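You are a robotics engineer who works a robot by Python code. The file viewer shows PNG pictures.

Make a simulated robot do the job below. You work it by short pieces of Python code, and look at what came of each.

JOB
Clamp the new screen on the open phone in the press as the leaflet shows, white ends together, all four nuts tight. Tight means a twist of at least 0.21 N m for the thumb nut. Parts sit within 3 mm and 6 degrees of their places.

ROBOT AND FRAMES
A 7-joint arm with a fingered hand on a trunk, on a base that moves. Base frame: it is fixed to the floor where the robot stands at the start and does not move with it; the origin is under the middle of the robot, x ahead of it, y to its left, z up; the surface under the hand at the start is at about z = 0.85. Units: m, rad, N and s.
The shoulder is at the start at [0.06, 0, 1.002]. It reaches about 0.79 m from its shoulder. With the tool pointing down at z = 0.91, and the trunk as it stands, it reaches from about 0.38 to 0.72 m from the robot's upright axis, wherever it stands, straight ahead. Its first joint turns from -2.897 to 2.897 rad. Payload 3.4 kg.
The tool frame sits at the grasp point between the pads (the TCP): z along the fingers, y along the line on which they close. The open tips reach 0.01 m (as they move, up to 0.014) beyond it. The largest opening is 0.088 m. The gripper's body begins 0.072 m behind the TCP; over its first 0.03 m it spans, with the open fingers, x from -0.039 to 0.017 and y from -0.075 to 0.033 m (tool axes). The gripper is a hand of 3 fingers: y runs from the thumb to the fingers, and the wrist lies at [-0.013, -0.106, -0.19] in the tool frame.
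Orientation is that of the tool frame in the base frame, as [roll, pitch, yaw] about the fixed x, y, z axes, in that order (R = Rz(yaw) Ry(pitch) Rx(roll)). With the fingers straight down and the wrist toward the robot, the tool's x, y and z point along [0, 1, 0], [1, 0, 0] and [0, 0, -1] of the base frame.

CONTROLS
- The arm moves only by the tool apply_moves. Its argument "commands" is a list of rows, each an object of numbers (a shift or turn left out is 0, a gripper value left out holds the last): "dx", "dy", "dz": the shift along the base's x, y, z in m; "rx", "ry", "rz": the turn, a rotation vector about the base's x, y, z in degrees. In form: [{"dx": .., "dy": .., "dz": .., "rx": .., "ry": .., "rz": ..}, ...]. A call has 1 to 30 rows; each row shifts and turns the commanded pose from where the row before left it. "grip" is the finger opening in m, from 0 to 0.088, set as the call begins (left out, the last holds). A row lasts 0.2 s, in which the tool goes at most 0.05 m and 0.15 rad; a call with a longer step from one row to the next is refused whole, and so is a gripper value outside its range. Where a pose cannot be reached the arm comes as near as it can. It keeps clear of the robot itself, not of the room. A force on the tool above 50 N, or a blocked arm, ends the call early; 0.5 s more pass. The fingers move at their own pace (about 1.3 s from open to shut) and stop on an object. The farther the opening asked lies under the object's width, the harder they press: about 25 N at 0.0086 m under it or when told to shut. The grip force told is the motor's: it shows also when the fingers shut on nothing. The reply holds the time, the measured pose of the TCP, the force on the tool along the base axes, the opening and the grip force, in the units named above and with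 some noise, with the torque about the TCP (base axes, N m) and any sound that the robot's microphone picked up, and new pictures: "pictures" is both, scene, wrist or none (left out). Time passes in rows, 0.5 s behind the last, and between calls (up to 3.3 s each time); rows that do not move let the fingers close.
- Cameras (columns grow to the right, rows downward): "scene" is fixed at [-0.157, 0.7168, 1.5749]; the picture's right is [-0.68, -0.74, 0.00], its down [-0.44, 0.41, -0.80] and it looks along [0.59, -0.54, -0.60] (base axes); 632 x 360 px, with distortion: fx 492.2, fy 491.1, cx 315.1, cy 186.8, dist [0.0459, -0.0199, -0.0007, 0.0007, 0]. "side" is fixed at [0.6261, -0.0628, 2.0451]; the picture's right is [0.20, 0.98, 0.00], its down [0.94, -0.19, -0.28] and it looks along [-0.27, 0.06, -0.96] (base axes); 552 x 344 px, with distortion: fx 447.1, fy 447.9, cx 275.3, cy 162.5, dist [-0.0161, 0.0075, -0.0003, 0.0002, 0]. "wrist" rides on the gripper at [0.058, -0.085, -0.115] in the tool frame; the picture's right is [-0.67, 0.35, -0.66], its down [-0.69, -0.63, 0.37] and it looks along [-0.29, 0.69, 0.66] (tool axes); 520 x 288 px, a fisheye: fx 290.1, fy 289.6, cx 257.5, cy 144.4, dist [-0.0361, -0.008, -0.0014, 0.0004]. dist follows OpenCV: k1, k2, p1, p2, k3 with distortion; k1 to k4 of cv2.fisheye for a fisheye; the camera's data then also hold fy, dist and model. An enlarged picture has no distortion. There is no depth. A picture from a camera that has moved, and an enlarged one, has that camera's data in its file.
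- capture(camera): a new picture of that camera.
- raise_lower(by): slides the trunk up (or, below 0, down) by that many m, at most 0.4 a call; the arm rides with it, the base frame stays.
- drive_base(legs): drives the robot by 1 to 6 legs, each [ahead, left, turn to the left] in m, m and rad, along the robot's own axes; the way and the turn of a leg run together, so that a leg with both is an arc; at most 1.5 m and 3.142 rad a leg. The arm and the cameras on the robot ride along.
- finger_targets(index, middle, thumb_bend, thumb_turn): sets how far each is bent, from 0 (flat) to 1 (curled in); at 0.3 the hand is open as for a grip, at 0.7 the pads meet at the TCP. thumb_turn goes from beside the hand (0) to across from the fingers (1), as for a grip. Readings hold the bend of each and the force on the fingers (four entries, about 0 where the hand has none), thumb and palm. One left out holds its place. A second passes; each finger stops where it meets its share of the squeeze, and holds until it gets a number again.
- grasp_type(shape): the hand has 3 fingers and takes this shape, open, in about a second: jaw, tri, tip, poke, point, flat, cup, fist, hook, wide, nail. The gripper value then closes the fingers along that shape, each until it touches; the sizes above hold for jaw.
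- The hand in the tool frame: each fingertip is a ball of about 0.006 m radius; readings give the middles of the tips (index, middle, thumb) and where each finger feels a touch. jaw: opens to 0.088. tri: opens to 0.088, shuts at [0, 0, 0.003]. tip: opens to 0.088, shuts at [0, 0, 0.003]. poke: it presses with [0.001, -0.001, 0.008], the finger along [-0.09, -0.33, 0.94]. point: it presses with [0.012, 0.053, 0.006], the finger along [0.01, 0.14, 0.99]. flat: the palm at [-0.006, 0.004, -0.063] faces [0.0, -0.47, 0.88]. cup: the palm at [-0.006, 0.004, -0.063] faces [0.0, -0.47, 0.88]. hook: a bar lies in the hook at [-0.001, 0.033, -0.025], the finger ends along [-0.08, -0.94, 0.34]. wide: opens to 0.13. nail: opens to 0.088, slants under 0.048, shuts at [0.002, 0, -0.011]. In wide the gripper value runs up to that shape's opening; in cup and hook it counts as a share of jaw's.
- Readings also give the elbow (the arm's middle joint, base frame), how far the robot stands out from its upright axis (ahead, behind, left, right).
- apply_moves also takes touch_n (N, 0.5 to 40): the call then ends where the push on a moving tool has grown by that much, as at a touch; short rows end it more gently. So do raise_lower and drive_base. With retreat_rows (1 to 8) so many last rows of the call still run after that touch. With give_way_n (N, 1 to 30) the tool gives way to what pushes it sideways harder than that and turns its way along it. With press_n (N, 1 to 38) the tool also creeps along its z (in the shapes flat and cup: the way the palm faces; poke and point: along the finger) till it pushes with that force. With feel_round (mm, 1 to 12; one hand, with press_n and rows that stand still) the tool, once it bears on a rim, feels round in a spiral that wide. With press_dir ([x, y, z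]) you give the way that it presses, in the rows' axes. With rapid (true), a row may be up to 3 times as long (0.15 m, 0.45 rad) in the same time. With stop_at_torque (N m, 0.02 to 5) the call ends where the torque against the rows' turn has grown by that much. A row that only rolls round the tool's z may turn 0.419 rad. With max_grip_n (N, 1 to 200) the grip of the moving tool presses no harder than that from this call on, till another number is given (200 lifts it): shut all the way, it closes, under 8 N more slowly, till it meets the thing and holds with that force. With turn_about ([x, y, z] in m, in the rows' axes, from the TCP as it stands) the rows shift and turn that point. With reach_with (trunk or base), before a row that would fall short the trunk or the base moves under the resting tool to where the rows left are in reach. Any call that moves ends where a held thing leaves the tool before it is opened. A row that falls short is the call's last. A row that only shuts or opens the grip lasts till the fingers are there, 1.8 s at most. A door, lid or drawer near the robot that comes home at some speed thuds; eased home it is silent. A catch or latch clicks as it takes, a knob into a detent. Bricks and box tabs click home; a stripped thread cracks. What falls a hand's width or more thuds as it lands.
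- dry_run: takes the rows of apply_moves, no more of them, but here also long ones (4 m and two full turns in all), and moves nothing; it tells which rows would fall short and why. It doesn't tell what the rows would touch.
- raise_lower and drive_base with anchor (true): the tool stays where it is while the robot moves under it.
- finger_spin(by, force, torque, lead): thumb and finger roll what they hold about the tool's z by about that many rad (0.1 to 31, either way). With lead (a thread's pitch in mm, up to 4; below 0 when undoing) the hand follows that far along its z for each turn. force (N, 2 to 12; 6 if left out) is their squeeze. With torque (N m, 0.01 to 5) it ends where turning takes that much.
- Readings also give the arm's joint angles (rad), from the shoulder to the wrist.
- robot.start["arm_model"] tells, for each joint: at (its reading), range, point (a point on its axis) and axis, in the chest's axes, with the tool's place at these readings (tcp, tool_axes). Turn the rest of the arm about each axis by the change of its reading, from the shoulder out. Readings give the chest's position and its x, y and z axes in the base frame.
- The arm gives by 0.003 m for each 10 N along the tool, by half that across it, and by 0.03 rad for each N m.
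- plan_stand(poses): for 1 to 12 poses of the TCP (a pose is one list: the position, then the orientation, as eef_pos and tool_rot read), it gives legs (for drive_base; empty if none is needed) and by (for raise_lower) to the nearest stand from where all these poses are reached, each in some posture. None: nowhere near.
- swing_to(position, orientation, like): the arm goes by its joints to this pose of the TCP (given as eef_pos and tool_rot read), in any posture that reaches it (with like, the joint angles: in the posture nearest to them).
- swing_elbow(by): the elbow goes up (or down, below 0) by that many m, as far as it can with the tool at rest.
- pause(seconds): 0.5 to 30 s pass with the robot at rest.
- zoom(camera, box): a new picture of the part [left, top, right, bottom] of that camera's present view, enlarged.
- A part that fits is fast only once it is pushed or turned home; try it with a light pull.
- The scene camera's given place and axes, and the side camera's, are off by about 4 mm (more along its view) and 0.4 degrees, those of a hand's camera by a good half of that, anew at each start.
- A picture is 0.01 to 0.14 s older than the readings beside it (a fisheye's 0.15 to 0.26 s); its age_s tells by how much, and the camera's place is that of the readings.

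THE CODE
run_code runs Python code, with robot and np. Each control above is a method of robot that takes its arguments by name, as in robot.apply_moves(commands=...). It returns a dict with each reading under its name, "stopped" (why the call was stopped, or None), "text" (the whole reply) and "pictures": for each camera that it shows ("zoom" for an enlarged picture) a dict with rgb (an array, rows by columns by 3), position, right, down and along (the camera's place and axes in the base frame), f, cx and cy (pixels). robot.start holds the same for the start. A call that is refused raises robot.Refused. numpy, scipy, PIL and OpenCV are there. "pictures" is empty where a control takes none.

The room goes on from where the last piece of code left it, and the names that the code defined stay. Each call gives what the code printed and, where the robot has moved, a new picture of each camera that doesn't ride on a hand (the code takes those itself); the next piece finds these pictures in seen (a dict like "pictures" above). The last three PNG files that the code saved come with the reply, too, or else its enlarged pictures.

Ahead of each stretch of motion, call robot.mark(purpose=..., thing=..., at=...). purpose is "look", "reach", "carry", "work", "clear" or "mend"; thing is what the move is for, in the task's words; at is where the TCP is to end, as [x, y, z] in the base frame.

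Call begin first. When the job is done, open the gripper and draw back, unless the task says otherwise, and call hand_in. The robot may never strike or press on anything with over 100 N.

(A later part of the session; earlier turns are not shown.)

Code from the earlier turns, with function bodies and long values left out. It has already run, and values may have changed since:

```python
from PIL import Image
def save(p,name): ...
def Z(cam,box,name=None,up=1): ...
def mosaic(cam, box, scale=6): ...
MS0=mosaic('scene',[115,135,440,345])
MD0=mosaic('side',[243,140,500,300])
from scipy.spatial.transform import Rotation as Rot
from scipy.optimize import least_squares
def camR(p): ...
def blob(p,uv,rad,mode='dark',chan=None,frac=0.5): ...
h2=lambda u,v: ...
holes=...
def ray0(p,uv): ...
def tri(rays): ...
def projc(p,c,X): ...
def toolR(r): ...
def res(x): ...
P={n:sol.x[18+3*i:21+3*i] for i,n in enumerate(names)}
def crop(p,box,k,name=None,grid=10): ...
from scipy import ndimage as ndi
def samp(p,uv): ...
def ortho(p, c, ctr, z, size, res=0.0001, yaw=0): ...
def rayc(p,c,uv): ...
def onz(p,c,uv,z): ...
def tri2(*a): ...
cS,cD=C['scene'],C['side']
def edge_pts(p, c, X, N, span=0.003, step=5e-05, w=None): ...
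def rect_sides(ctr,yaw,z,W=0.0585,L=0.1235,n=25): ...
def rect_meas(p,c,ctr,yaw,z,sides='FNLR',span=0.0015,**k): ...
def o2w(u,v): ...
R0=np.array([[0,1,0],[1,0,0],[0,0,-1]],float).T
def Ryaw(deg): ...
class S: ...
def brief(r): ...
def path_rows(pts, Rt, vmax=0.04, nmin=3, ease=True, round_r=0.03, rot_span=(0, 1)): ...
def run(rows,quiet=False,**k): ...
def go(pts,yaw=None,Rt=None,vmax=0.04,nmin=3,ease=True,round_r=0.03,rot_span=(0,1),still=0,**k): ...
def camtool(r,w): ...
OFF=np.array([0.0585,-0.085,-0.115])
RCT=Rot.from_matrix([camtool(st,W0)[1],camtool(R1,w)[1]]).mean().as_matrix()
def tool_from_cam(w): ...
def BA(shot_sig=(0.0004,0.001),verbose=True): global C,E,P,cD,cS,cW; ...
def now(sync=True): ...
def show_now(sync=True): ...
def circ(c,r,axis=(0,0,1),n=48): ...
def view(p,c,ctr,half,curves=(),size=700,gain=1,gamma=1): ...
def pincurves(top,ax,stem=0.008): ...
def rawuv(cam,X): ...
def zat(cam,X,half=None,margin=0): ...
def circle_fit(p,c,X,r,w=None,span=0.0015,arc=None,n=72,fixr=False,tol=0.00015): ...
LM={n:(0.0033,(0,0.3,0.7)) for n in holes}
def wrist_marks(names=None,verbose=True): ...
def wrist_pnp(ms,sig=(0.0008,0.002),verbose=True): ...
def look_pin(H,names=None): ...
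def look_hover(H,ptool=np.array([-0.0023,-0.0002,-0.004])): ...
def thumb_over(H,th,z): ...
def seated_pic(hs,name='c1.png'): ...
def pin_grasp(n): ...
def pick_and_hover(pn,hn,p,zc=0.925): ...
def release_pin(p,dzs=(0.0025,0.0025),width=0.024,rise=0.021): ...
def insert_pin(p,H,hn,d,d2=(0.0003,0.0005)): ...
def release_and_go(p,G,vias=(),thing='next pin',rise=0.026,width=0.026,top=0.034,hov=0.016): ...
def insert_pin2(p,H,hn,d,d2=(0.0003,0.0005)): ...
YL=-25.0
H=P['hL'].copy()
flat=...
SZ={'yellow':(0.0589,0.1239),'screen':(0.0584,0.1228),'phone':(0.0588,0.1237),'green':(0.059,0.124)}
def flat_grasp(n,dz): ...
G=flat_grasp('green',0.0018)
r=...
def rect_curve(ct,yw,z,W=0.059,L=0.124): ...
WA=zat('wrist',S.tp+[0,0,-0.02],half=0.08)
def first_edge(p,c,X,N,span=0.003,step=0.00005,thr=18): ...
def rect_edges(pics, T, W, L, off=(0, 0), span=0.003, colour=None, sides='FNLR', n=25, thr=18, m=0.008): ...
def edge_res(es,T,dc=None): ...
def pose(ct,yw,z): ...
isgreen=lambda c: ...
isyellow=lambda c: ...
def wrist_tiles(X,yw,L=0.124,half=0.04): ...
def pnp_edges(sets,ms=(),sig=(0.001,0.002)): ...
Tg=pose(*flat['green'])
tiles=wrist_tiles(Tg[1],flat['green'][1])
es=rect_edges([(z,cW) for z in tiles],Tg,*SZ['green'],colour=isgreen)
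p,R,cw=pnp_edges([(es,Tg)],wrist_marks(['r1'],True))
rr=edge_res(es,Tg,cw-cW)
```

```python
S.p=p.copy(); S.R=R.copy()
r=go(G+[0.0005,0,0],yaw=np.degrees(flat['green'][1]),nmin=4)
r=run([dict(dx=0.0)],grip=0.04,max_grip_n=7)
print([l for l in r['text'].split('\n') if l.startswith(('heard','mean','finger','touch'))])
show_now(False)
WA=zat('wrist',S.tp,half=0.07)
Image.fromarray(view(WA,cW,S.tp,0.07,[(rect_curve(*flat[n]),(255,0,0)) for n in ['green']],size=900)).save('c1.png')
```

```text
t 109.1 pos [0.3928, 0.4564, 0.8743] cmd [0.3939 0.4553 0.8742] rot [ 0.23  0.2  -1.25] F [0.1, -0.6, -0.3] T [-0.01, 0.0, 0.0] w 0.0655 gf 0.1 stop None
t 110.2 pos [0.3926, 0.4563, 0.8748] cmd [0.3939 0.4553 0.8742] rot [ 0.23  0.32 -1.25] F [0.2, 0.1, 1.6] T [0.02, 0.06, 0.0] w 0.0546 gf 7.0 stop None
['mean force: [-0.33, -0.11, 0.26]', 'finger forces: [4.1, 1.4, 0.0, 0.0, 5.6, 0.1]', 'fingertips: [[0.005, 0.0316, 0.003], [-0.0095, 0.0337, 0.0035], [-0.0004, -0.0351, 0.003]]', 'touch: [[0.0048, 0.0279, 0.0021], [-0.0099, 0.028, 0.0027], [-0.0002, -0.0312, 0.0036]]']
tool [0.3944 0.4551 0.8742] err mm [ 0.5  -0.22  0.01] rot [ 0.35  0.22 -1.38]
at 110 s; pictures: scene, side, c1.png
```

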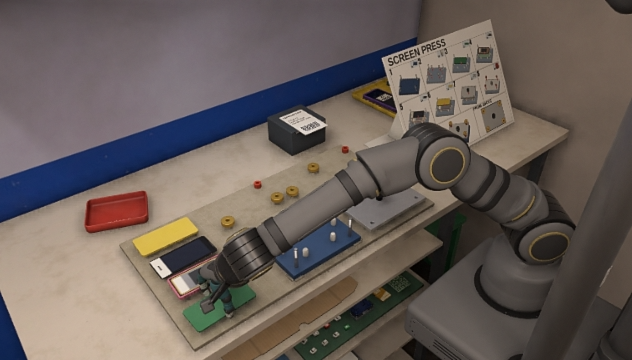

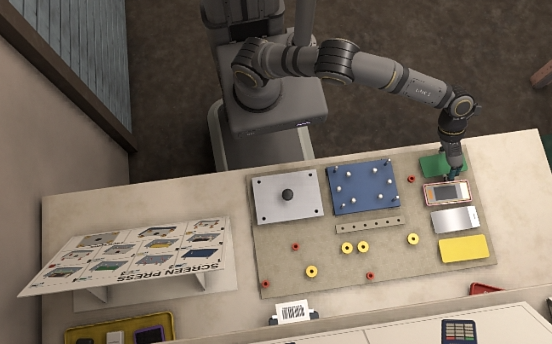

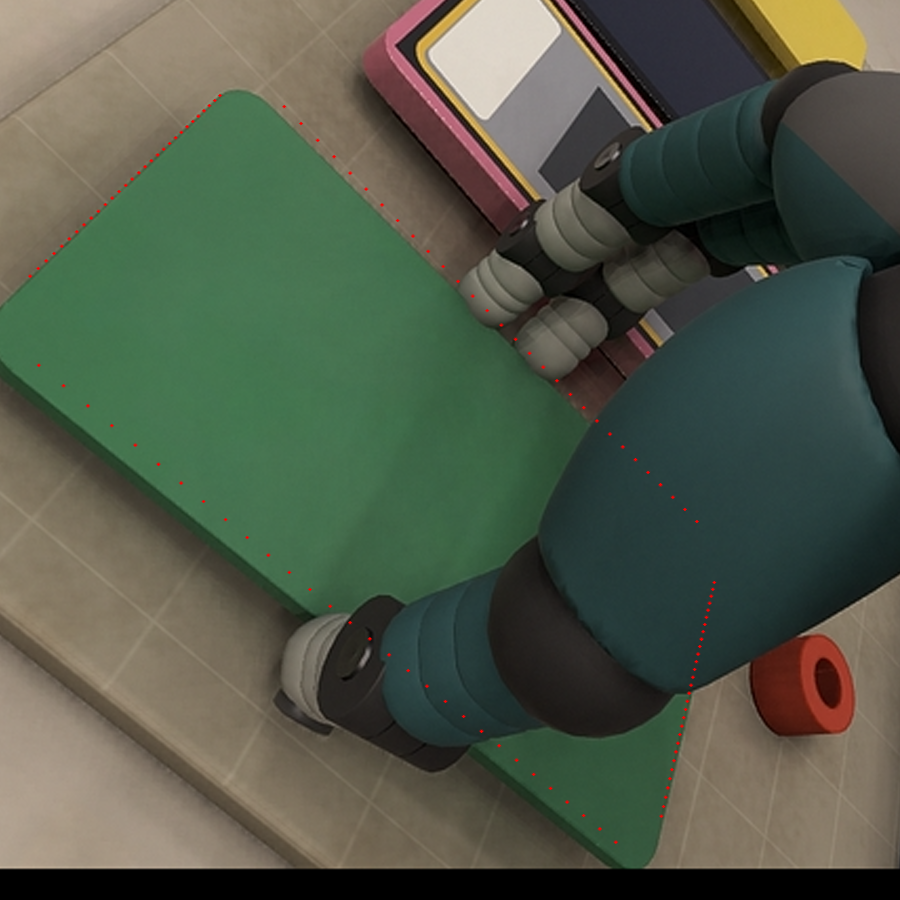

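```python
CB=np.mean([P[h] for h in holes],0)
dv=(P['hFL']-P['hFR']+P['hNL']-P['hNR']+P['hL']-P['hR']); YB=float(np.degrees(np.arctan2(-dv[0],dv[1]))); print(CB,YB)
def fit_rect(pics,T0,W,L,iters=(0.005,0.002),prior=(0.003,0.03),**k):
    T=T0
    for span in iters:
        es=rect_edges(pics,T,W,L,span=span,**k)
        mk=lambda x:(Rot.from_rotvec(x[3:]).as_matrix()@T0[0],T0[1]+x[:3])
        f=lambda x:np.r_[edge_res(es,mk(x))/0.0002,x/np.repeat(prior,3)]
        x0=np.r_[T[1]-T0[1],Rot.from_matrix(T[0]@T0[0].T).as_rotvec()]
        s=least_squares(f,x0,x_scale=0.001,loss='soft_l1'); s=least_squares(f,s.x,x_scale=0.001,loss='cauchy'); T=mk(s.x)
    rr=edge_res(es,T)
    print('rect',T[1],'rpy',Rot.from_matrix(T[0]).as_euler('xyz',degrees=True).round(2),{k_:(int(sum(abs(x)<0.0003 for x,e in zip(rr,es) if e[5]==k_)),sum(e[5]==k_ for e in es)) for k_ in 'FNLR'})
    return T
def in_tool(T,p,R): return R.T@T[0],R.T@(T[1]-p)
def from_tool(Tt,p,R): return R@Tt[0],p+R@Tt[1]
def tool_for(Tt,T): 
    R=T[0]@Tt[0].T; return T[1]-R@Tt[1],R
T=fit_rect([(z,cW) for z in wrist_tiles(Tg[1],flat['green'][1])],Tg,*SZ['green'],colour=isgreen)
Tt=in_tool(T,S.tp,S.tR); print(Tt[1])
Tgoal=pose(CB,np.radians(YB),0.9005)
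pT,RT=tool_for(Tt,Tgoal); print(pT,Rot.from_matrix(RT@R0.T).as_rotvec(degrees=True))
robot.mark(purpose='carry',thing='green pad between the pins',at=[pT[0],pT[1],0.884])
q=S.p.copy(); S.R=S.tR.copy()
r=go([q+[0,0,0.075],[pT[0],pT[1],0.95],pT],Rt=RT,vmax=0.035,round_r=0.03,still=1,rot_span=(0.2,0.8))
print([l for l in r['text'].split('\n') if l.startswith(('heard','mean','finger','touch'))])
show_now(False)
def held_measure(Tt,name,colour,names=None,off=(0,0),size=None,**k):
    ms=wrist_marks(names,True); p,R,cw=wrist_pnp(ms)
    T0=from_tool(Tt,p,R); yw=np.arctan2(T0[0][1,0],T0[0][0,0]); W,L=size or SZ[name]
    wt=[(z,cw) for z in wrist_tiles(T0[1],yw)]
    ft=[(zat('side',T0[1]+T0[0]@[0,s,0]),cD) for s in(0,)]+[(zat('scene',T0[1]+T0[0]@[0,s,0]),cS) for s in(0.03,-0.03)]
    Tw=fit_rect(wt,T0,W,L,colour=colour,off=off,**k)
    Tf=fit_rect(ft,Tw,W,L,iters=(0.002,0.0015),colour=colour,off=off,**k)
    Ta=fit_rect(wt+ft,Tw,W,L,iters=(0.002,0.0015),colour=colour,off=off,**k)
    cv=[(np.vstack([v[0] for v in rect_sides((0,0),0,0,*SZ[name],n=30).values()])@Ta[0].T+Ta[1],(255,0,0))]
    WA=zat('wrist',Ta[1],half=0.075)
    Image.fromarray(np.hstack([view(WA,cw,Ta[1],0.075,cv,size=650),view(ft[0][0],cD,Ta[1],0.085,cv,size=650),view(zat('scene',Ta[1],half=0.07),cS,Ta[1],0.085,cv,size=650)])).save('c1.png')
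    print('vs pocket mm',((Ta[1]-CB)*1000).round(2),'yaw err',round(np.degrees(np.arctan2(Ta[0][1,0],Ta[0][0,0]))-YB,2))
    return p,R,cw,Ta
p,R,cw,Ta=held_measure(Tt,'green',isgreen)
```

```text
[0.4077 0.2228 0.875 ] -3.570813896112111
rect [0.3907 0.4543 0.8732] rpy [ 0.05 -0.46 -1.26] {'F': (25, 33), 'N': (22, 26), 'L': (25, 25), 'R': (20, 21)}
[-0.0009 -0.0037  0.0011]
[0.4114 0.2235 0.9015] [ 0.3259  0.6732 -3.6958]
t 113.7 pos [0.4118, 0.2249, 0.902] cmd [0.4114 0.2235 0.9015] rot [ 0.31  0.65 -3.77] F [0.3, 0.4, 0.3] T [0.02, 0.0, 0.01] w 0.0472 gf 7.0 stop None
['finger forces: [4.5, 1.5, 0.0, 0.0, 6.5, 0.0]', 'fingertips: [[0.0049, 0.0282, 0.0036], [-0.0097, 0.0296, 0.0026], [-0.0001, -0.0322, 0.0017]]', 'touch: [[0.0051, 0.0241, 0.0029], [-0.0105, 0.0244, 0.0029], [-0.0051, -0.0337, 0.0089]]']
tool [0.4123 0.2244 0.9025] err mm [0.86 0.92 0.96] rot [ 0.28  0.57 -3.82]
sFL [0.33 1.01] 2.98 0.86
sFR [ 0.83 -0.1 ] 2.95 0.39
sNL [0.1  1.27] 2.98 1.0
r1 [0.01 0.89] 4.53 0.99
r2 [0.61 0.32] 4.58 0.9
r3 [ 0.41 -0.12] 4.36 0.39
r4 [-0.83  0.49] 4.62 0.39
qhFR [-0.03 -0.77] 4.31 0.35
qhR [0.19 0.22] 3.95 0.44
qhNL [-0.2   1.13] 4.23 0.86
qhFL [-0.08  1.02] 4.28 0.46
qhL [0.14 1.11] 4.05 0.57
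pnp n 6 tool [0.4124 0.2233 0.9023] vs kin mm [ 0.15 -1.06 -0.22] rot [ 0.35  0.6  -3.71] rms 0.68
rect [0.4057 0.2229 0.8985] rpy [-1.23 -5.18 -2.1 ] {'F': (27, 37), 'N': (21, 23), 'L': (25, 25), 'R': (17, 24)}
rect [0.4056 0.2229 0.8978] rpy [ 0.31 -4.94 -2.  ] {'F': (42, 44), 'N': (55, 56), 'L': (75, 75), 'R': (72, 75)}
rect [0.4056 0.2229 0.8978] rpy [ 0.29 -5.03 -1.97] {'F': (58, 81), 'N': (71, 80), 'L': (100, 100), 'R': (75, 76)}
vs pocket mm [-2.09  0.12 22.82] yaw err 1.61
at 114 s; pictures: scene, side, c1.png
```

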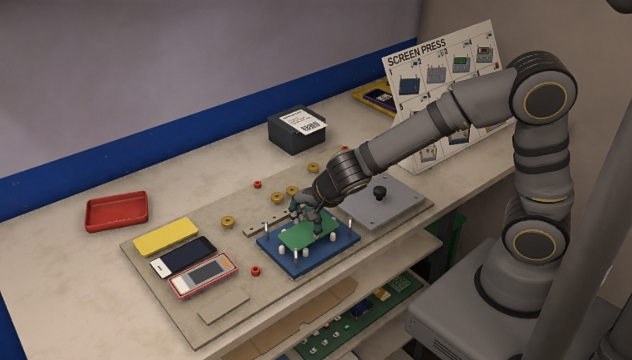

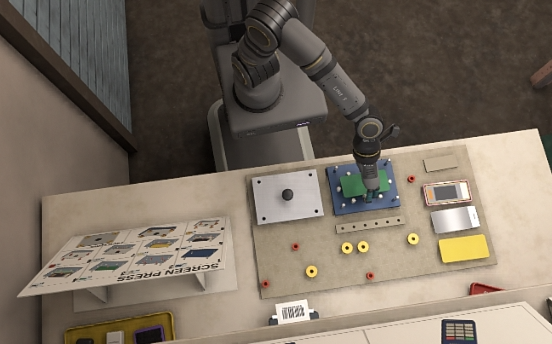

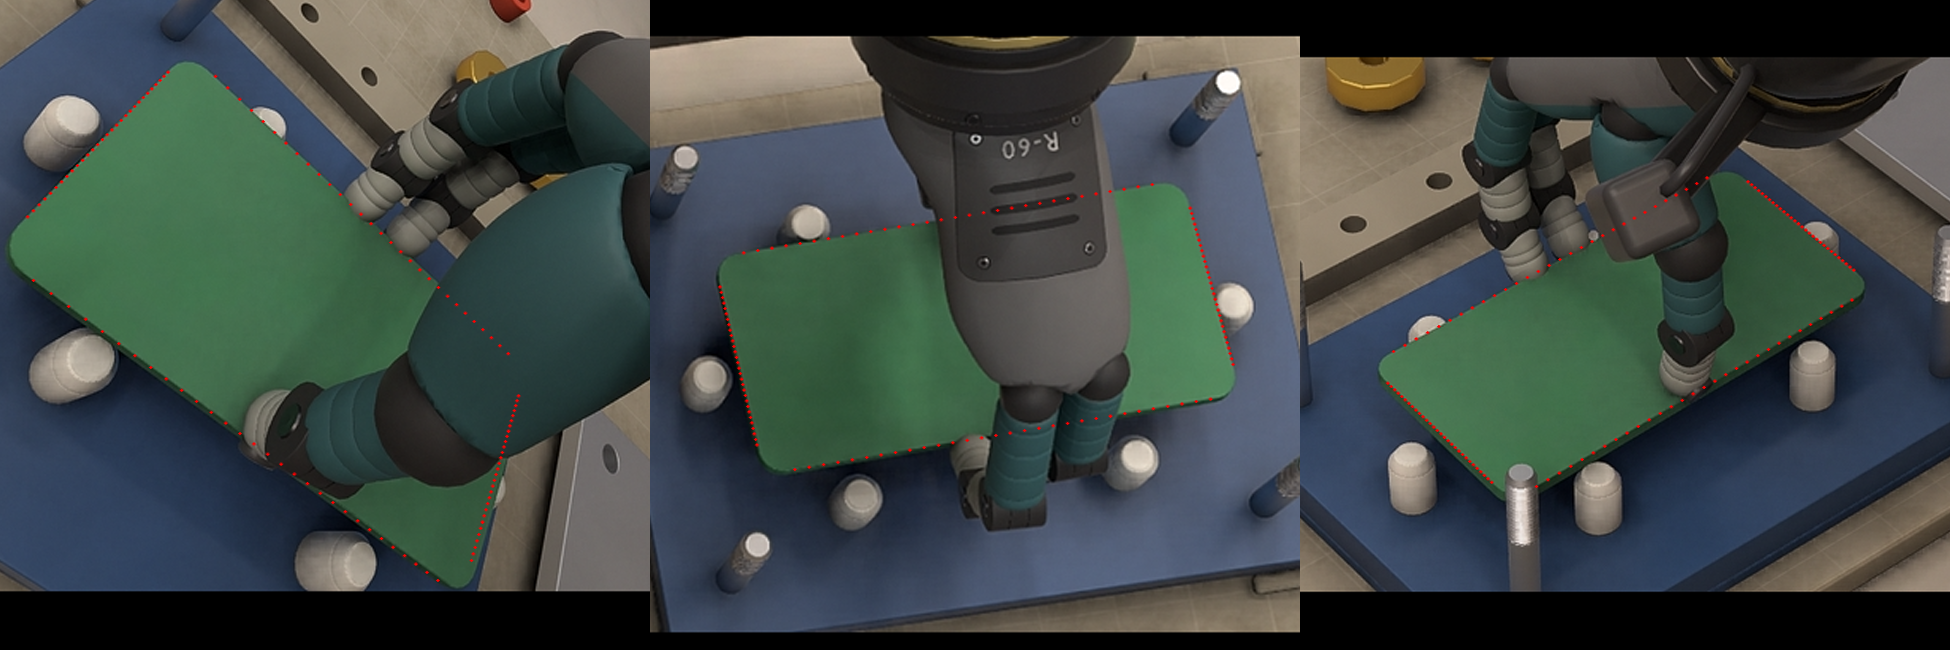

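```python
def align_rows(p,R,Ta,level=0.0,dz=0.0):
    Tt=in_tool(Ta,p,R); e=Rot.from_matrix(Ta[0]).as_euler('xyz',degrees=True)
    Rg=Rot.from_euler('xyz',[e[0]*(1-level),e[1]*(1-level),YB],degrees=True).as_matrix()
    pT,RT=tool_for(Tt,(Rg,np.array([CB[0],CB[1],Ta[1][2]+dz])))
    S.p=p.copy(); S.R=R.copy()
    return path_rows([pT],RT,nmin=2,ease=False)
rows=align_rows(p,R,Ta,dz=0.0003)+[dict(dz=-0.001)]+[dict(dz=-0.0025)]*6
r=run(rows,touch_n=2.5)
print([l for l in r['text'].split('\n') if l.startswith(('heard','mean','finger','touch'))])
show_now(False)
Tt=in_tool(Ta,p,R)
p,R,cw,Ta=held_measure(Tt,'green',isgreen,names=['sFL','sNL','r1','r2','qhNL','qhL','qhFL'])
```

```text
t 115.9 pos [0.4141, 0.2246, 0.8867] cmd [0.4145 0.223  0.8866] rot [ 0.2   0.54 -5.26] F [0.8, 0.7, 0.2] T [0.01, 0.01, -0.01] w 0.0478 gf 7.3 stop None
['finger forces: [4.4, 1.4, 0.1, 0.1, 6.1, 0.0]', 'fingertips: [[0.0049, 0.0282, 0.0036], [-0.0097, 0.0296, 0.0026], [-0.0002, -0.032, 0.0037]]', 'touch: [[0.0049, 0.0235, 0.0039], [-0.0104, 0.0259, 0.0032], [-0.0039, -0.0338, 0.0093]]']
tool [0.4139 0.2221 0.8867] err mm [-0.64 -0.88  0.13] rot [ 0.18  0.63 -5.37]
sFL [ 0.02 -0.49] 2.98 0.81
sNL [-0.24 -0.26] 2.99 1.0
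r1 [-0.47 -0.67] 4.52 0.97
r2 [ 0.02 -1.02] 4.57 0.9
qhNL [-0.45 -0.4 ] 4.26 0.96
qhL [-0.54 -0.44] 4.28 0.54
qhFL [-0.22 -0.57] 4.12 0.58
pnp n 6 tool [0.4144 0.2226 0.8865] vs kin mm [ 0.47  0.48 -0.23] rot [ 0.29  0.62 -5.29] rms 0.53
rect [0.4077 0.2223 0.8826] rpy [-1.64 -5.21 -3.58] {'F': (25, 35), 'N': (18, 18), 'L': (23, 25), 'R': (23, 25)}
rect [0.4075 0.2225 0.8817] rpy [-0.   -4.99 -3.81] {'F': (39, 42), 'N': (38, 38), 'L': (61, 63), 'R': (63, 71)}
rect [0.4076 0.2223 0.8828] rpy [-1.37 -5.09 -3.48] {'F': (51, 64), 'N': (37, 49), 'L': (85, 88), 'R': (41, 49)}
vs pocket mm [-0.1  -0.48  7.77] yaw err 0.09
at 116 s; pictures: scene, side, c1.png
```

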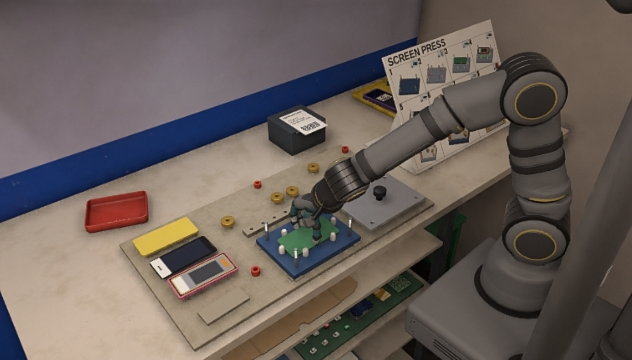

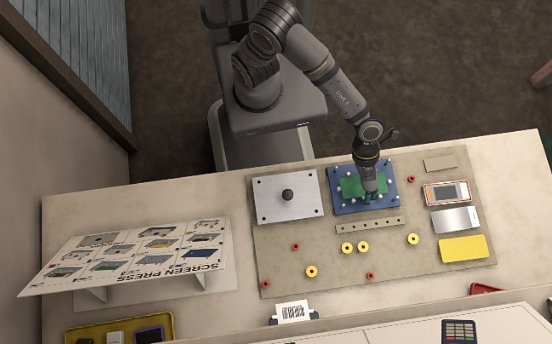

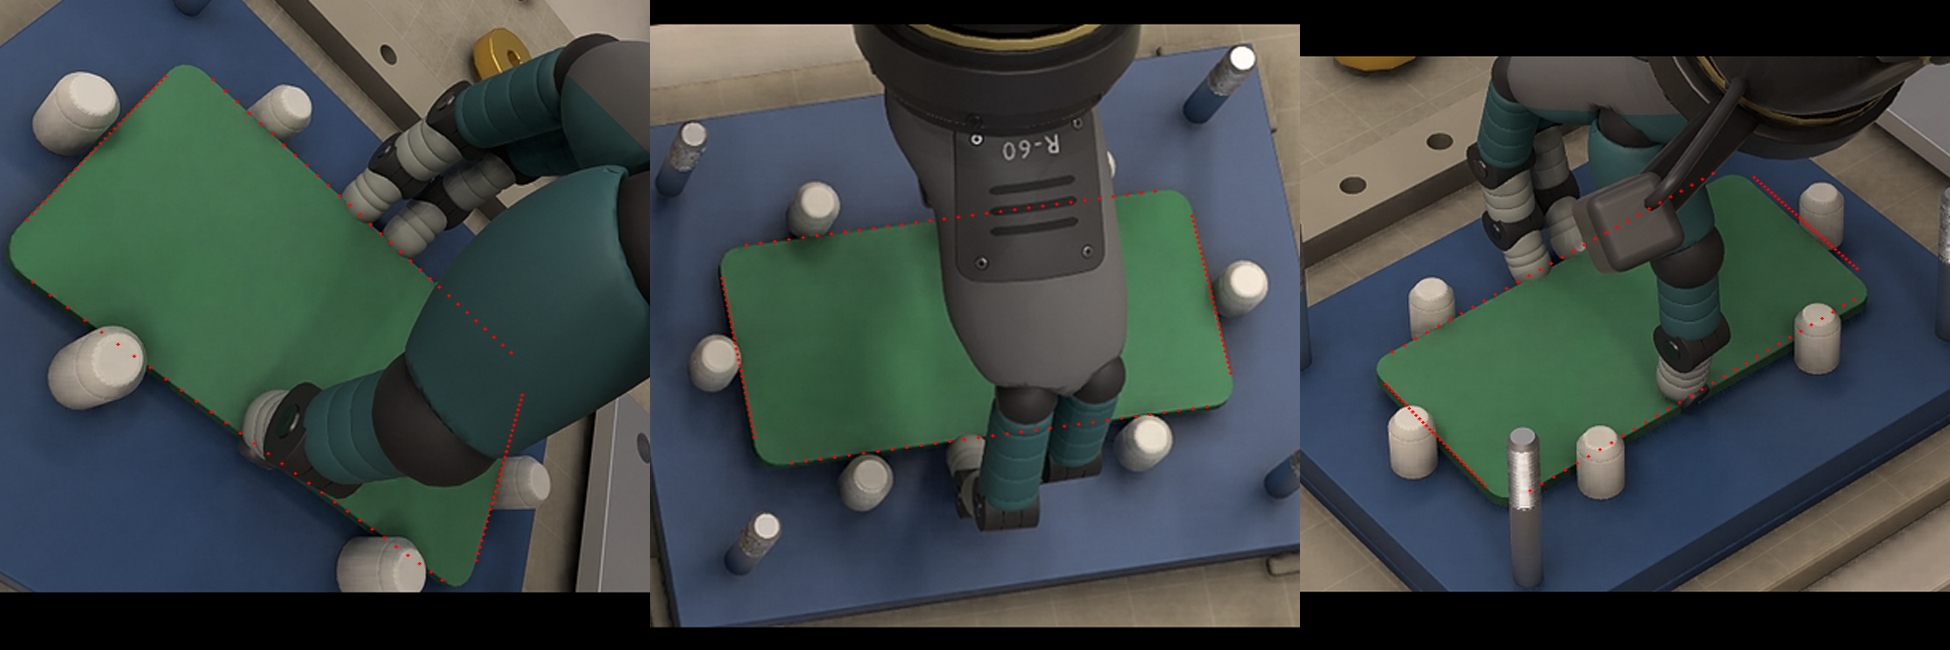

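```python
robot.mark(purpose='clear',thing='green pad',at=[p[0],p[1],0.94])
S.p=p.copy(); S.R=R.copy()
r=run([dict(dx=0.0)],grip=0.074)
ywp=np.degrees(flat['phone'][1])
G=np.r_[flat['phone'][0],0.8755]+Ryaw(ywp)@[0.0005,-0.0008,0]
robot.mark(purpose='reach',thing='open phone',at=G.tolist())
r=go([S.p+[0,0,0.065],G+[0,0,0.075],G+[0,0,0.018]],yaw=ywp,vmax=0.035,round_r=0.03,still=1,grip=0.063) if False else None
r=run(path_rows([S.p+[0,0,0.065],G+[0,0,0.075],G+[0,0,0.018]],Ryaw(ywp),vmax=0.035,round_r=0.03)[:4],quiet=True) if False else None
rows=path_rows([S.p+[0,0,0.065],G+[0,0,0.075],G+[0,0,0.018]],Ryaw(ywp),vmax=0.035,round_r=0.03)
print(len(rows),np.cumsum([q['dz'] for q in rows]).round(4))
def seated_flat(name,z,colour,off=(0,0),size=None,fn='c2.png',**k):
    T0=pose(CB,np.radians(YB),z)
    ft=[(zat('side',T0[1]),cD)]+[(zat('scene',T0[1]+T0[0]@[0,s,0]),cS) for s in(0.03,-0.03)]
    T=fit_rect(ft,T0,*(size or SZ[name]),iters=(0.003,0.0015),colour=colour,off=off,**k)
    print('vs pocket mm',((T[1]-CB)*1000).round(2),'yaw err',round(np.degrees(np.arctan2(T[0][1,0],T[0][0,0]))-YB,2))
    cv=[(np.vstack([v[0] for v in rect_sides((0,0),0,0,*SZ[name],n=30).values()])@T[0].T+T[1],(255,0,0))]
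    Image.fromarray(np.hstack([view(ft[0][0],cD,T[1],0.085,cv,size=750),view(zat('scene',T[1],half=0.07),cS,T[1],0.085,cv,size=750)])).save(fn)
    return T
T=seated_flat('green',0.8787,isgreen)
```

```text
t 117.3 pos [0.4141, 0.2246, 0.8869] cmd [0.4144 0.2226 0.8865] rot [ 0.2   0.54 -5.26] F [-0.5, 0.3, 0.3] T [0.01, 0.0, -0.03] w 0.076 gf 0.0 stop None
14 [0.0047 0.0179 0.0382 0.0604 0.0648 0.0647 0.0645 0.0644 0.0642 0.0627 0.0452 0.025  0.0118 0.007 ]
rect [0.4073 0.2227 0.8789] rpy [ 0.11  0.08 -3.43] {'F': (45, 47), 'N': (39, 39), 'L': (59, 59), 'R': (63, 68)}
vs pocket mm [-0.35 -0.11  3.91] yaw err 0.14
at 117 s; pictures: scene, side, c2.png
```

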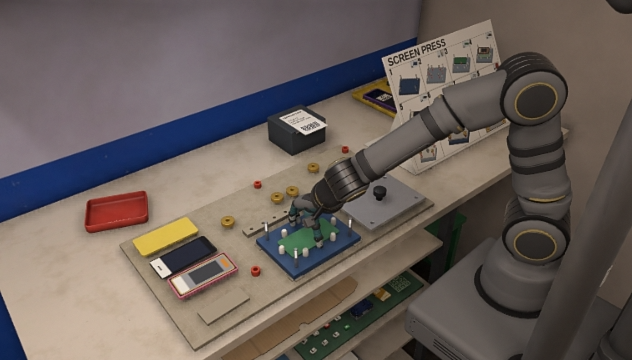

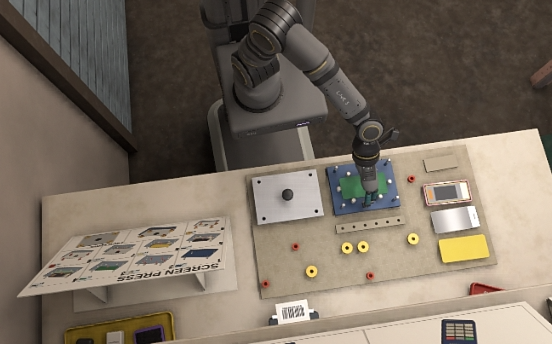

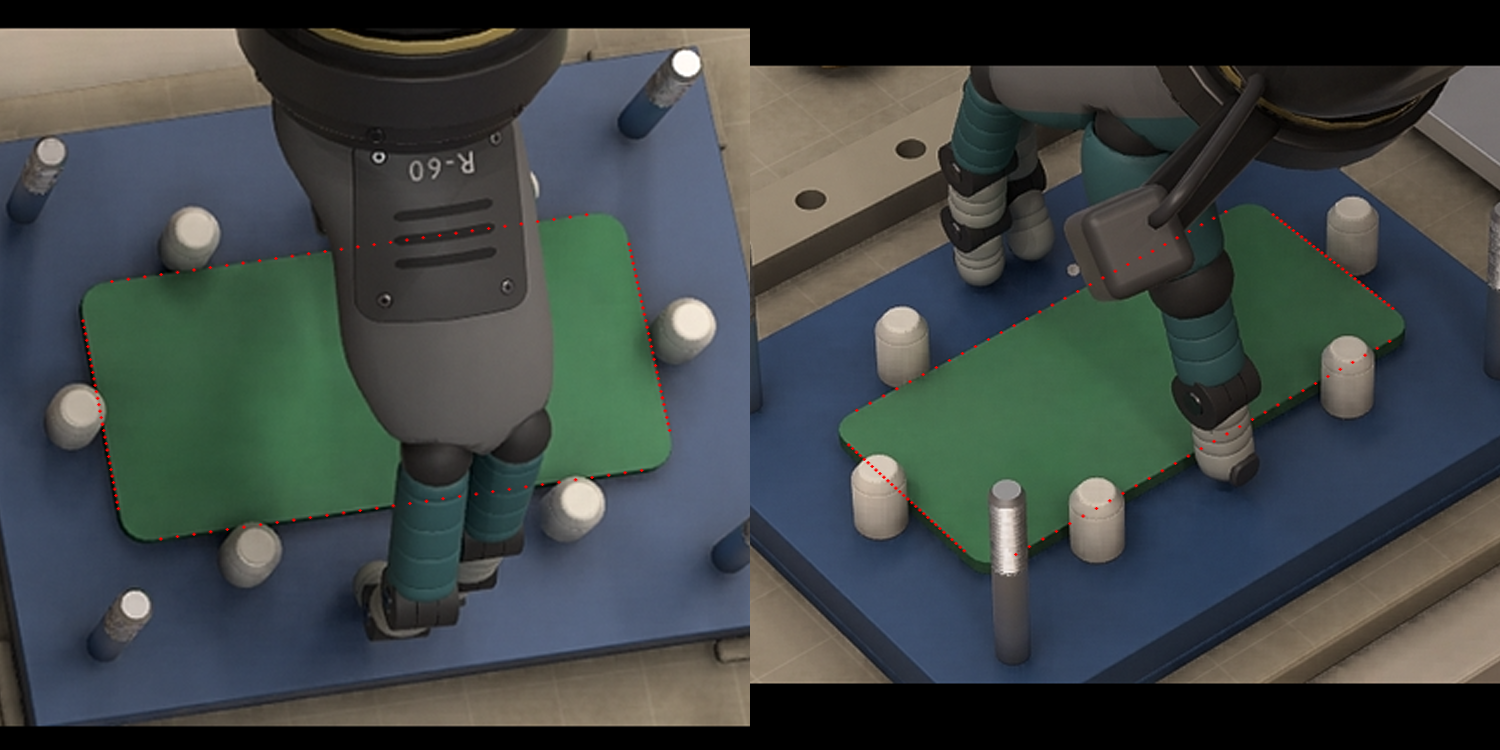

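```python
r=go([S.p+[-0.006,0,0.012],S.p+[-0.006,0,0.068],G+[0,0,0.078],G+[0,0,0.018]],yaw=ywp,vmax=0.035,round_r=0.028,still=1,grip=0.063)
print(r['fingertips'])
show_now(False)
Tp=pose(*flat['phone']); tiles=wrist_tiles(Tp[1],flat['phone'][1])
# battery rectangle of the phone, measured in the first pictures
isdark=lambda c:(c.max(1)<110)&(c.max(1)-c.min(1)<25)&(c.max(1)>35)
Tb=fit_rect([(MD0,cD),(MS0,cS)],(Tp[0],Tp[1]+Tp[0]@[0,-0.0065,0]),0.036,0.059,iters=(0.003,0.002),colour=isdark,m=0.003)
print(Tp[0].T@(Tb[1]-Tp[1]))
es=rect_edges([(MD0,cD),(MS0,cS)],Tb,0.036,0.059,span=0.002,colour=isdark,m=0.003); rr=edge_res(es,Tb)
for k in 'FNLR': print(k,np.round(np.percentile([x*1000 for x,e in zip(rr,es) if e[5]==k],[10,50,90]),2))
WA=zat('wrist',S.tp+[0,0,-0.015],half=0.07)
Image.fromarray(view(WA,cW,S.tp+[0,0,-0.015],0.07,[(rect_curve(*flat[n],*SZ[n]),(255,0,0)) for n in ['phone','screen','yellow']],size=1000)).save('c1.png')
```

```text
t 120.8 pos [0.4695, 0.4395, 0.8926] cmd [0.4697 0.4397 0.8935] rot [ 0.05 -0.21 -5.37] F [0.6, -0.1, 0.0] T [-0.01, -0.01, -0.01] w 0.0649 gf 0.0 stop None
[[0.005, 0.0376, 0.0041], [-0.01, 0.0366, 0.0022], [0.0004, -0.0378, 0.0041]]
tool [0.4678 0.4422 0.8922] err mm [-1.81  2.52 -1.27] rot [ 0.06 -0.14 -5.45]
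rect [0.4699 0.4333 0.8761] rpy [ 0.08 -0.2  -5.53] {'F': (49, 50), 'N': (50, 50), 'L': (50, 50), 'R': (50, 50)}
[ 0.0001 -0.0058  0.0001]
F [-0.05  0.05  0.21]
N [-0.06  0.05  0.15]
L [0.   0.05 0.2 ]
R [-0.05  0.1   0.15]
at 121 s; pictures: scene, side, c1.png
```

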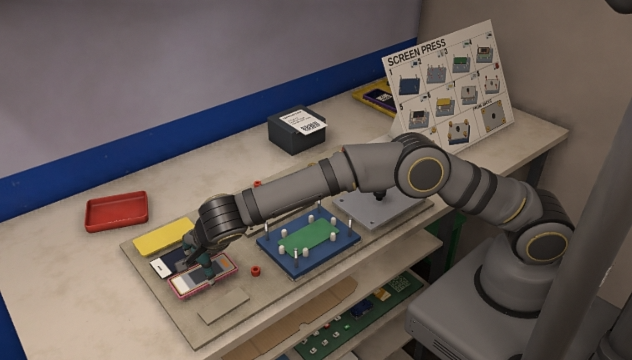

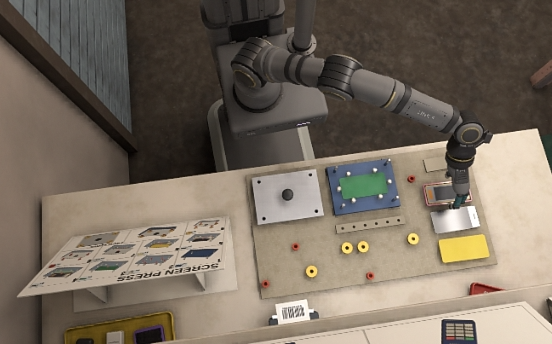

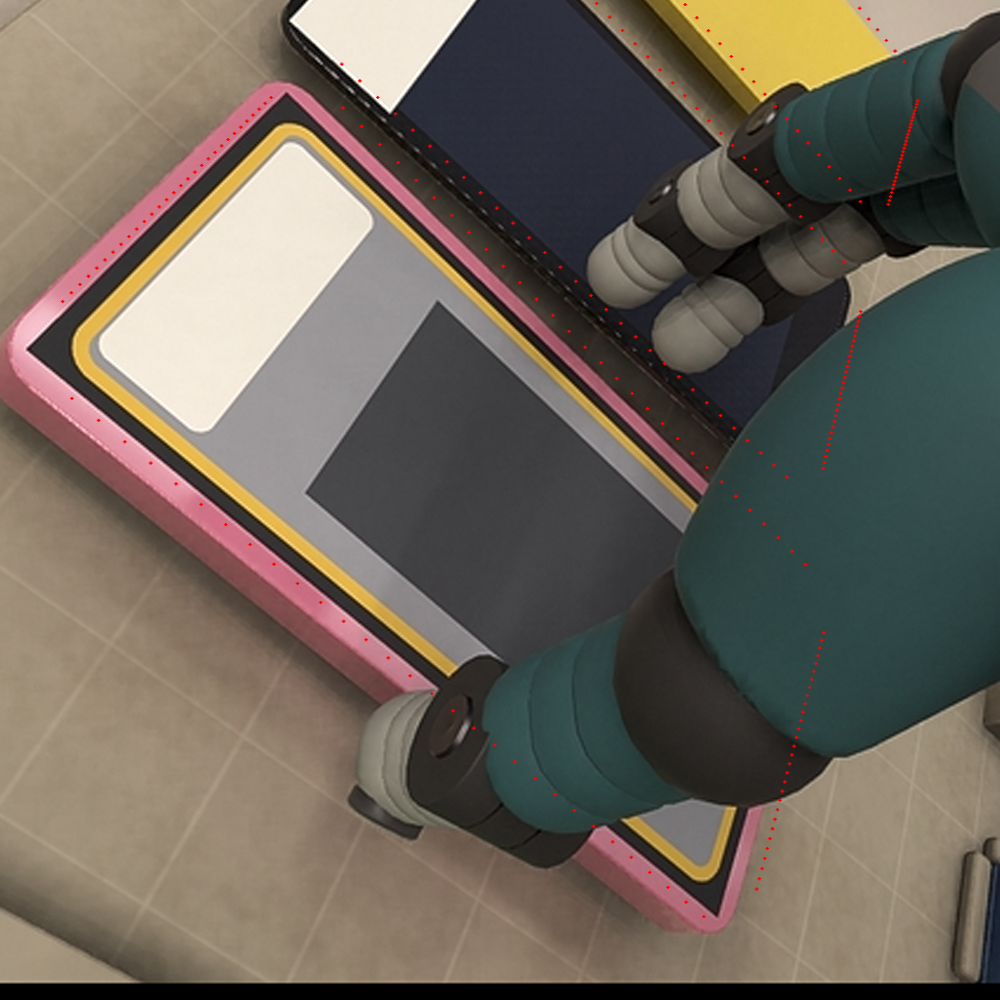

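```python
def rect_edges_w(pics,T,W,L,w,off=(0,0),span=0.003,sides='FNLR',n=25,m=0.006,mmin=3):
    Rr,t=T; out=[]
    s=np.linspace(-1,1,n)[:,None]; ex,ey=np.eye(3)[:2]; c0=np.array([off[0],off[1],0])
    S4={'F':(c0+ex*W/2+s*ey*(L/2-m),ex),'N':(c0-ex*W/2+s*ey*(L/2-m),-ex),'L':(c0+ey*L/2+s*ex*(W/2-m),ey),'R':(c0-ey*L/2+s*ex*(W/2-m),-ey)}
    for p,c in pics:
        for k in sides:
            Xl,nl=S4[k]; X=Xl@Rr.T+t; N=np.tile(Rr@nl,(n,1))
            d,mm=edge_pts(p,c,X,N,span,w=w)
            uv=projc(p,c,X); h,ww=p['rgb'].shape[:2]
            ok=(mm>mmin)&(uv[:,0]>25)&(uv[:,0]<ww-25)&(uv[:,1]>25)&(uv[:,1]<h-25)
            for i in np.where(ok)[0]: out.append((p,c,projc(p,c,X[i]+d[i]*N[i]),Xl[i],nl,k))
    return out
def sides_stat(es,T,dc=None):
    rr=edge_res(es,T,dc); print({k:(np.round(np.percentile([x*1000 for x,e in zip(rr,es) if e[5]==k] or [np.nan],[25,50,75]),2).tolist(),sum(e[5]==k for e in es)) for k in 'FNLR'})
Tp=(Rot.from_euler('z',-5.53,degrees=True).as_matrix(),np.array([0.4704,0.4391,0.8761]))
es=rect_edges_w([(MD0,cD),(MS0,cS)],Tp,0.0535,0.1185,(1,-0.8,0.6),span=0.0012,mmin=2); sides_stat(es,Tp)
def phone_edges(pics,T,span):
    return rect_edges(pics,T,0.0361,0.0591,off=(0,-0.0058),span=span,colour=isdark,m=0.003)+rect_edges_w(pics,T,0.0535,0.1185,(1,-0.8,0.6),span=min(span,0.0025),mmin=2)
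c_=cW
for span in(0.005,0.002,0.0012):
    es=phone_edges([(z,c_) for z in tiles],Tp,span); es=[(e[0],cW)+e[2:] for e in es]
    p,R,c_=pnp_edges([(es,Tp)],sig=(0.002,0.002))
cw=c_; sides_stat(es,Tp,cw-cW)
# fingertips as seen
WB=zat('wrist',p+R@[0,0.037,0.003]); tipsW=p+np.array(r['fingertips'])@R.T
def sphere_curve(pic,c,X,r=0.006):
    return circ(X,r,np.array(X)-pic['position'])
cv=[(sphere_curve(WB,cw,X),(255,0,0)) for X in tipsW]
SA=zat('scene',p); DA=zat('side',p+R@[0,0.03,0])
Image.fromarray(np.hstack([view(WB,cw,tipsW[:2].mean(0),0.02,cv,size=650,gain=1.3),view(DA,cD,tipsW[:2].mean(0),0.02,[(sphere_curve(DA,cD,X),(255,0,0)) for X in tipsW],size=650),view(SA,cS,tipsW[:2].mean(0),0.02,[(sphere_curve(SA,cS,X),(255,0,0)) for X in tipsW],size=650,gain=1.3)])).save('c1.png')
print((tipsW-Tp[1])@Tp[0]); Ts=pose(*flat['screen']); print((tipsW-Ts[1])@Ts[0])
```

```text
{'F': ([-0.25, -0.2, -0.15], 50), 'N': ([-0.4, -0.35, -0.35], 50), 'L': ([-0.3, -0.22, -0.11], 50), 'R': ([-0.35, -0.3, -0.25], 50)}
pnp tool [0.4688 0.4404 0.8938] vs kin mm [ 0.97 -1.84  1.58] rot [ 0.36  0.12 -5.32] med 0.17 n 253
pnp tool [0.4687 0.4404 0.8938] vs kin mm [ 0.91 -1.8   1.57] rot [ 0.22 -0.15 -5.48] med 0.35 n 252
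pnp tool [0.4688 0.4404 0.8938] vs kin mm [ 0.92 -1.8   1.6 ] rot [ 0.23 -0.11 -5.45] med 0.35 n 250
{'F': ([-0.12, 0.1, 0.11], 97), 'N': ([-0.14, 0.13, 0.14], 62), 'L': ([-0.04, -0.0, 0.05], 75), 'R': ([-0.02, 0.01, 0.03], 10)}
[[ 0.0358  0.0062  0.0137]
 [ 0.0349 -0.0088  0.0156]
 [-0.0396  0.0015  0.0136]]
[[-0.0366  0.0019  0.0191]
 [-0.0384 -0.0131  0.021 ]
 [-0.1122  0.0012  0.019 ]]
at 121 s; pictures: c1.png
```

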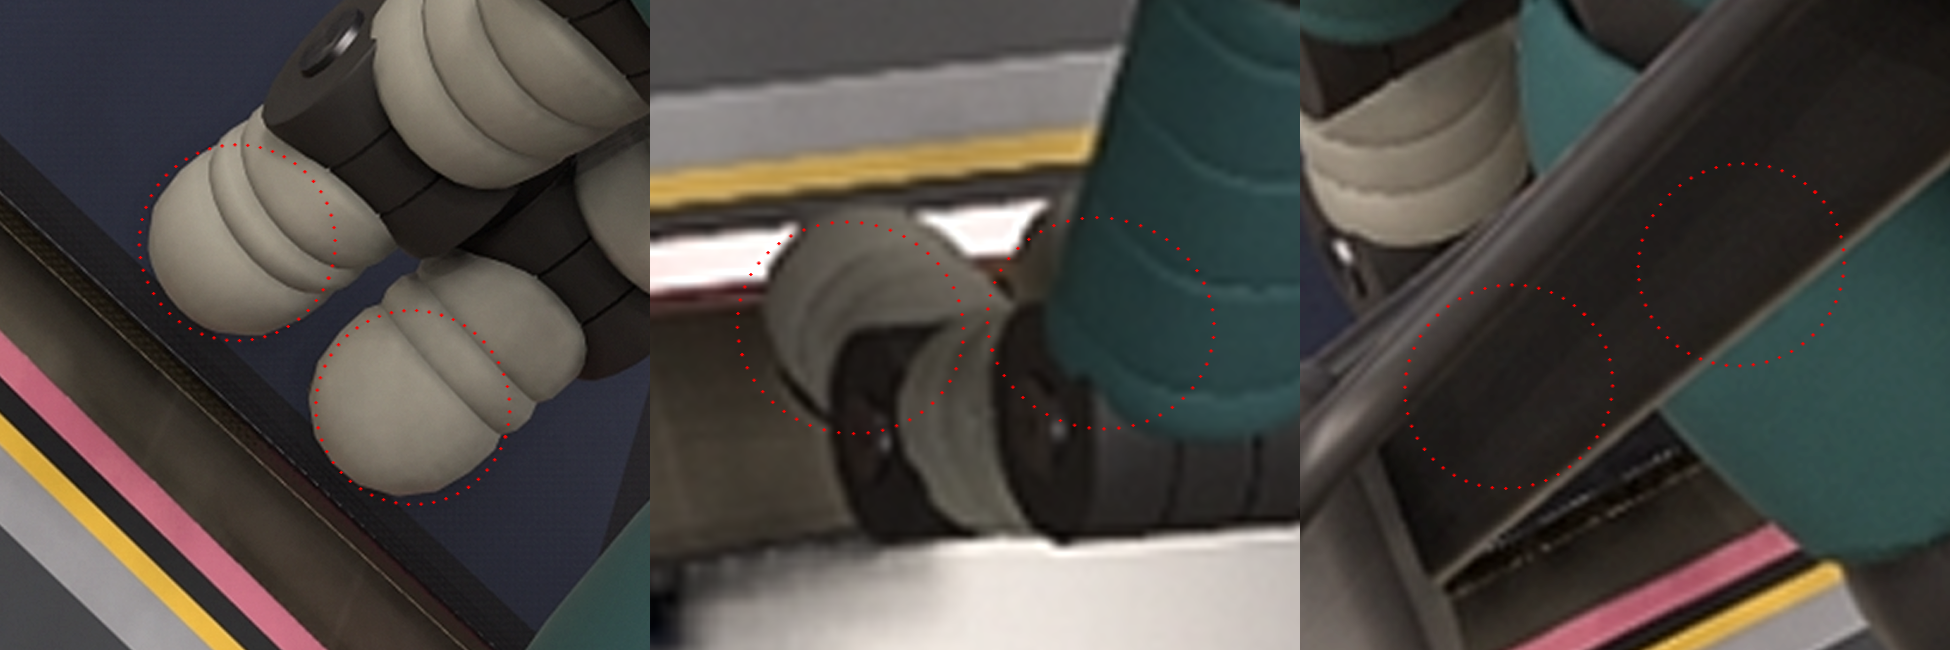

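```python
def phone_edges(pics,T,span):
    return rect_edges(pics,T,0.0361,0.0591,off=(0,-0.0058),span=span,colour=isdark,m=0.003)+rect_edges_w(pics,T,0.053,0.118,(1,-0.8,0.6),span=min(span,0.0025),mmin=2)
def L_(r,keys=('heard','mean','finger','touch')): print([l for l in r['text'].split('\n') if l.startswith(keys)])
S.p=p.copy(); S.R=R.copy()
G2=np.array([p[0]+0.0006,p[1]-0.0007,0.8752])
r=go(G2,nmin=5,touch_n=3); L_(r)
if r['stopped'] is None:
    r=run([dict(dx=0.0)],grip=0.04,max_grip_n=10); L_(r)
show_now(False)
WA=zat('wrist',S.tp,half=0.07)
Image.fromarray(view(WA,cW+(cw-cW),S.tp,0.07,[(rect_curve(*flat[n],*SZ[n]),(255,0,0)) for n in ['phone','screen']],size=900)).save('c1.png')
```

```text
t 122.2 pos [0.4693, 0.4399, 0.875] cmd [0.4694 0.4397 0.8752] rot [ 0.05 -0.21 -5.37] F [-0.8, 0.7, 0.0] T [-0.03, 0.01, 0.0] w 0.0649 gf 0.0 stop None
['finger forces: [0.0, 0.0, 0.0, 0.0, 0.0, 0.1]', 'fingertips: [[0.0053, 0.037, 0.0026], [-0.01, 0.0366, 0.0022], [0.0004, -0.0378, 0.0041]]']
t 123.5 pos [0.4693, 0.4398, 0.8746] cmd [0.4694 0.4397 0.8752] rot [ 0.05 -0.21 -5.37] F [-0.2, 0.7, -0.4] T [-0.02, 0.0, -0.02] w 0.0538 gf 10.3 stop None
['mean force: [0.01, -0.36, 0.03]', 'finger forces: [5.6, 3.2, 0.1, 0.0, 9.0, 0.0]', 'fingertips: [[0.0044, 0.0311, 0.0033], [-0.0096, 0.0325, 0.0032], [-0.0001, -0.0344, 0.0024]]', 'touch: [[0.0053, 0.0283, 0.0031], [-0.0087, 0.0274, 0.0025], [-0.0006, -0.0306, 0.004]]']
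tool [0.4707 0.4388 0.8741] err mm [ 1.34 -0.89 -1.1 ] rot [ 0.12 -0.16 -5.53]
at 123 s; pictures: scene, side, c1.png
```

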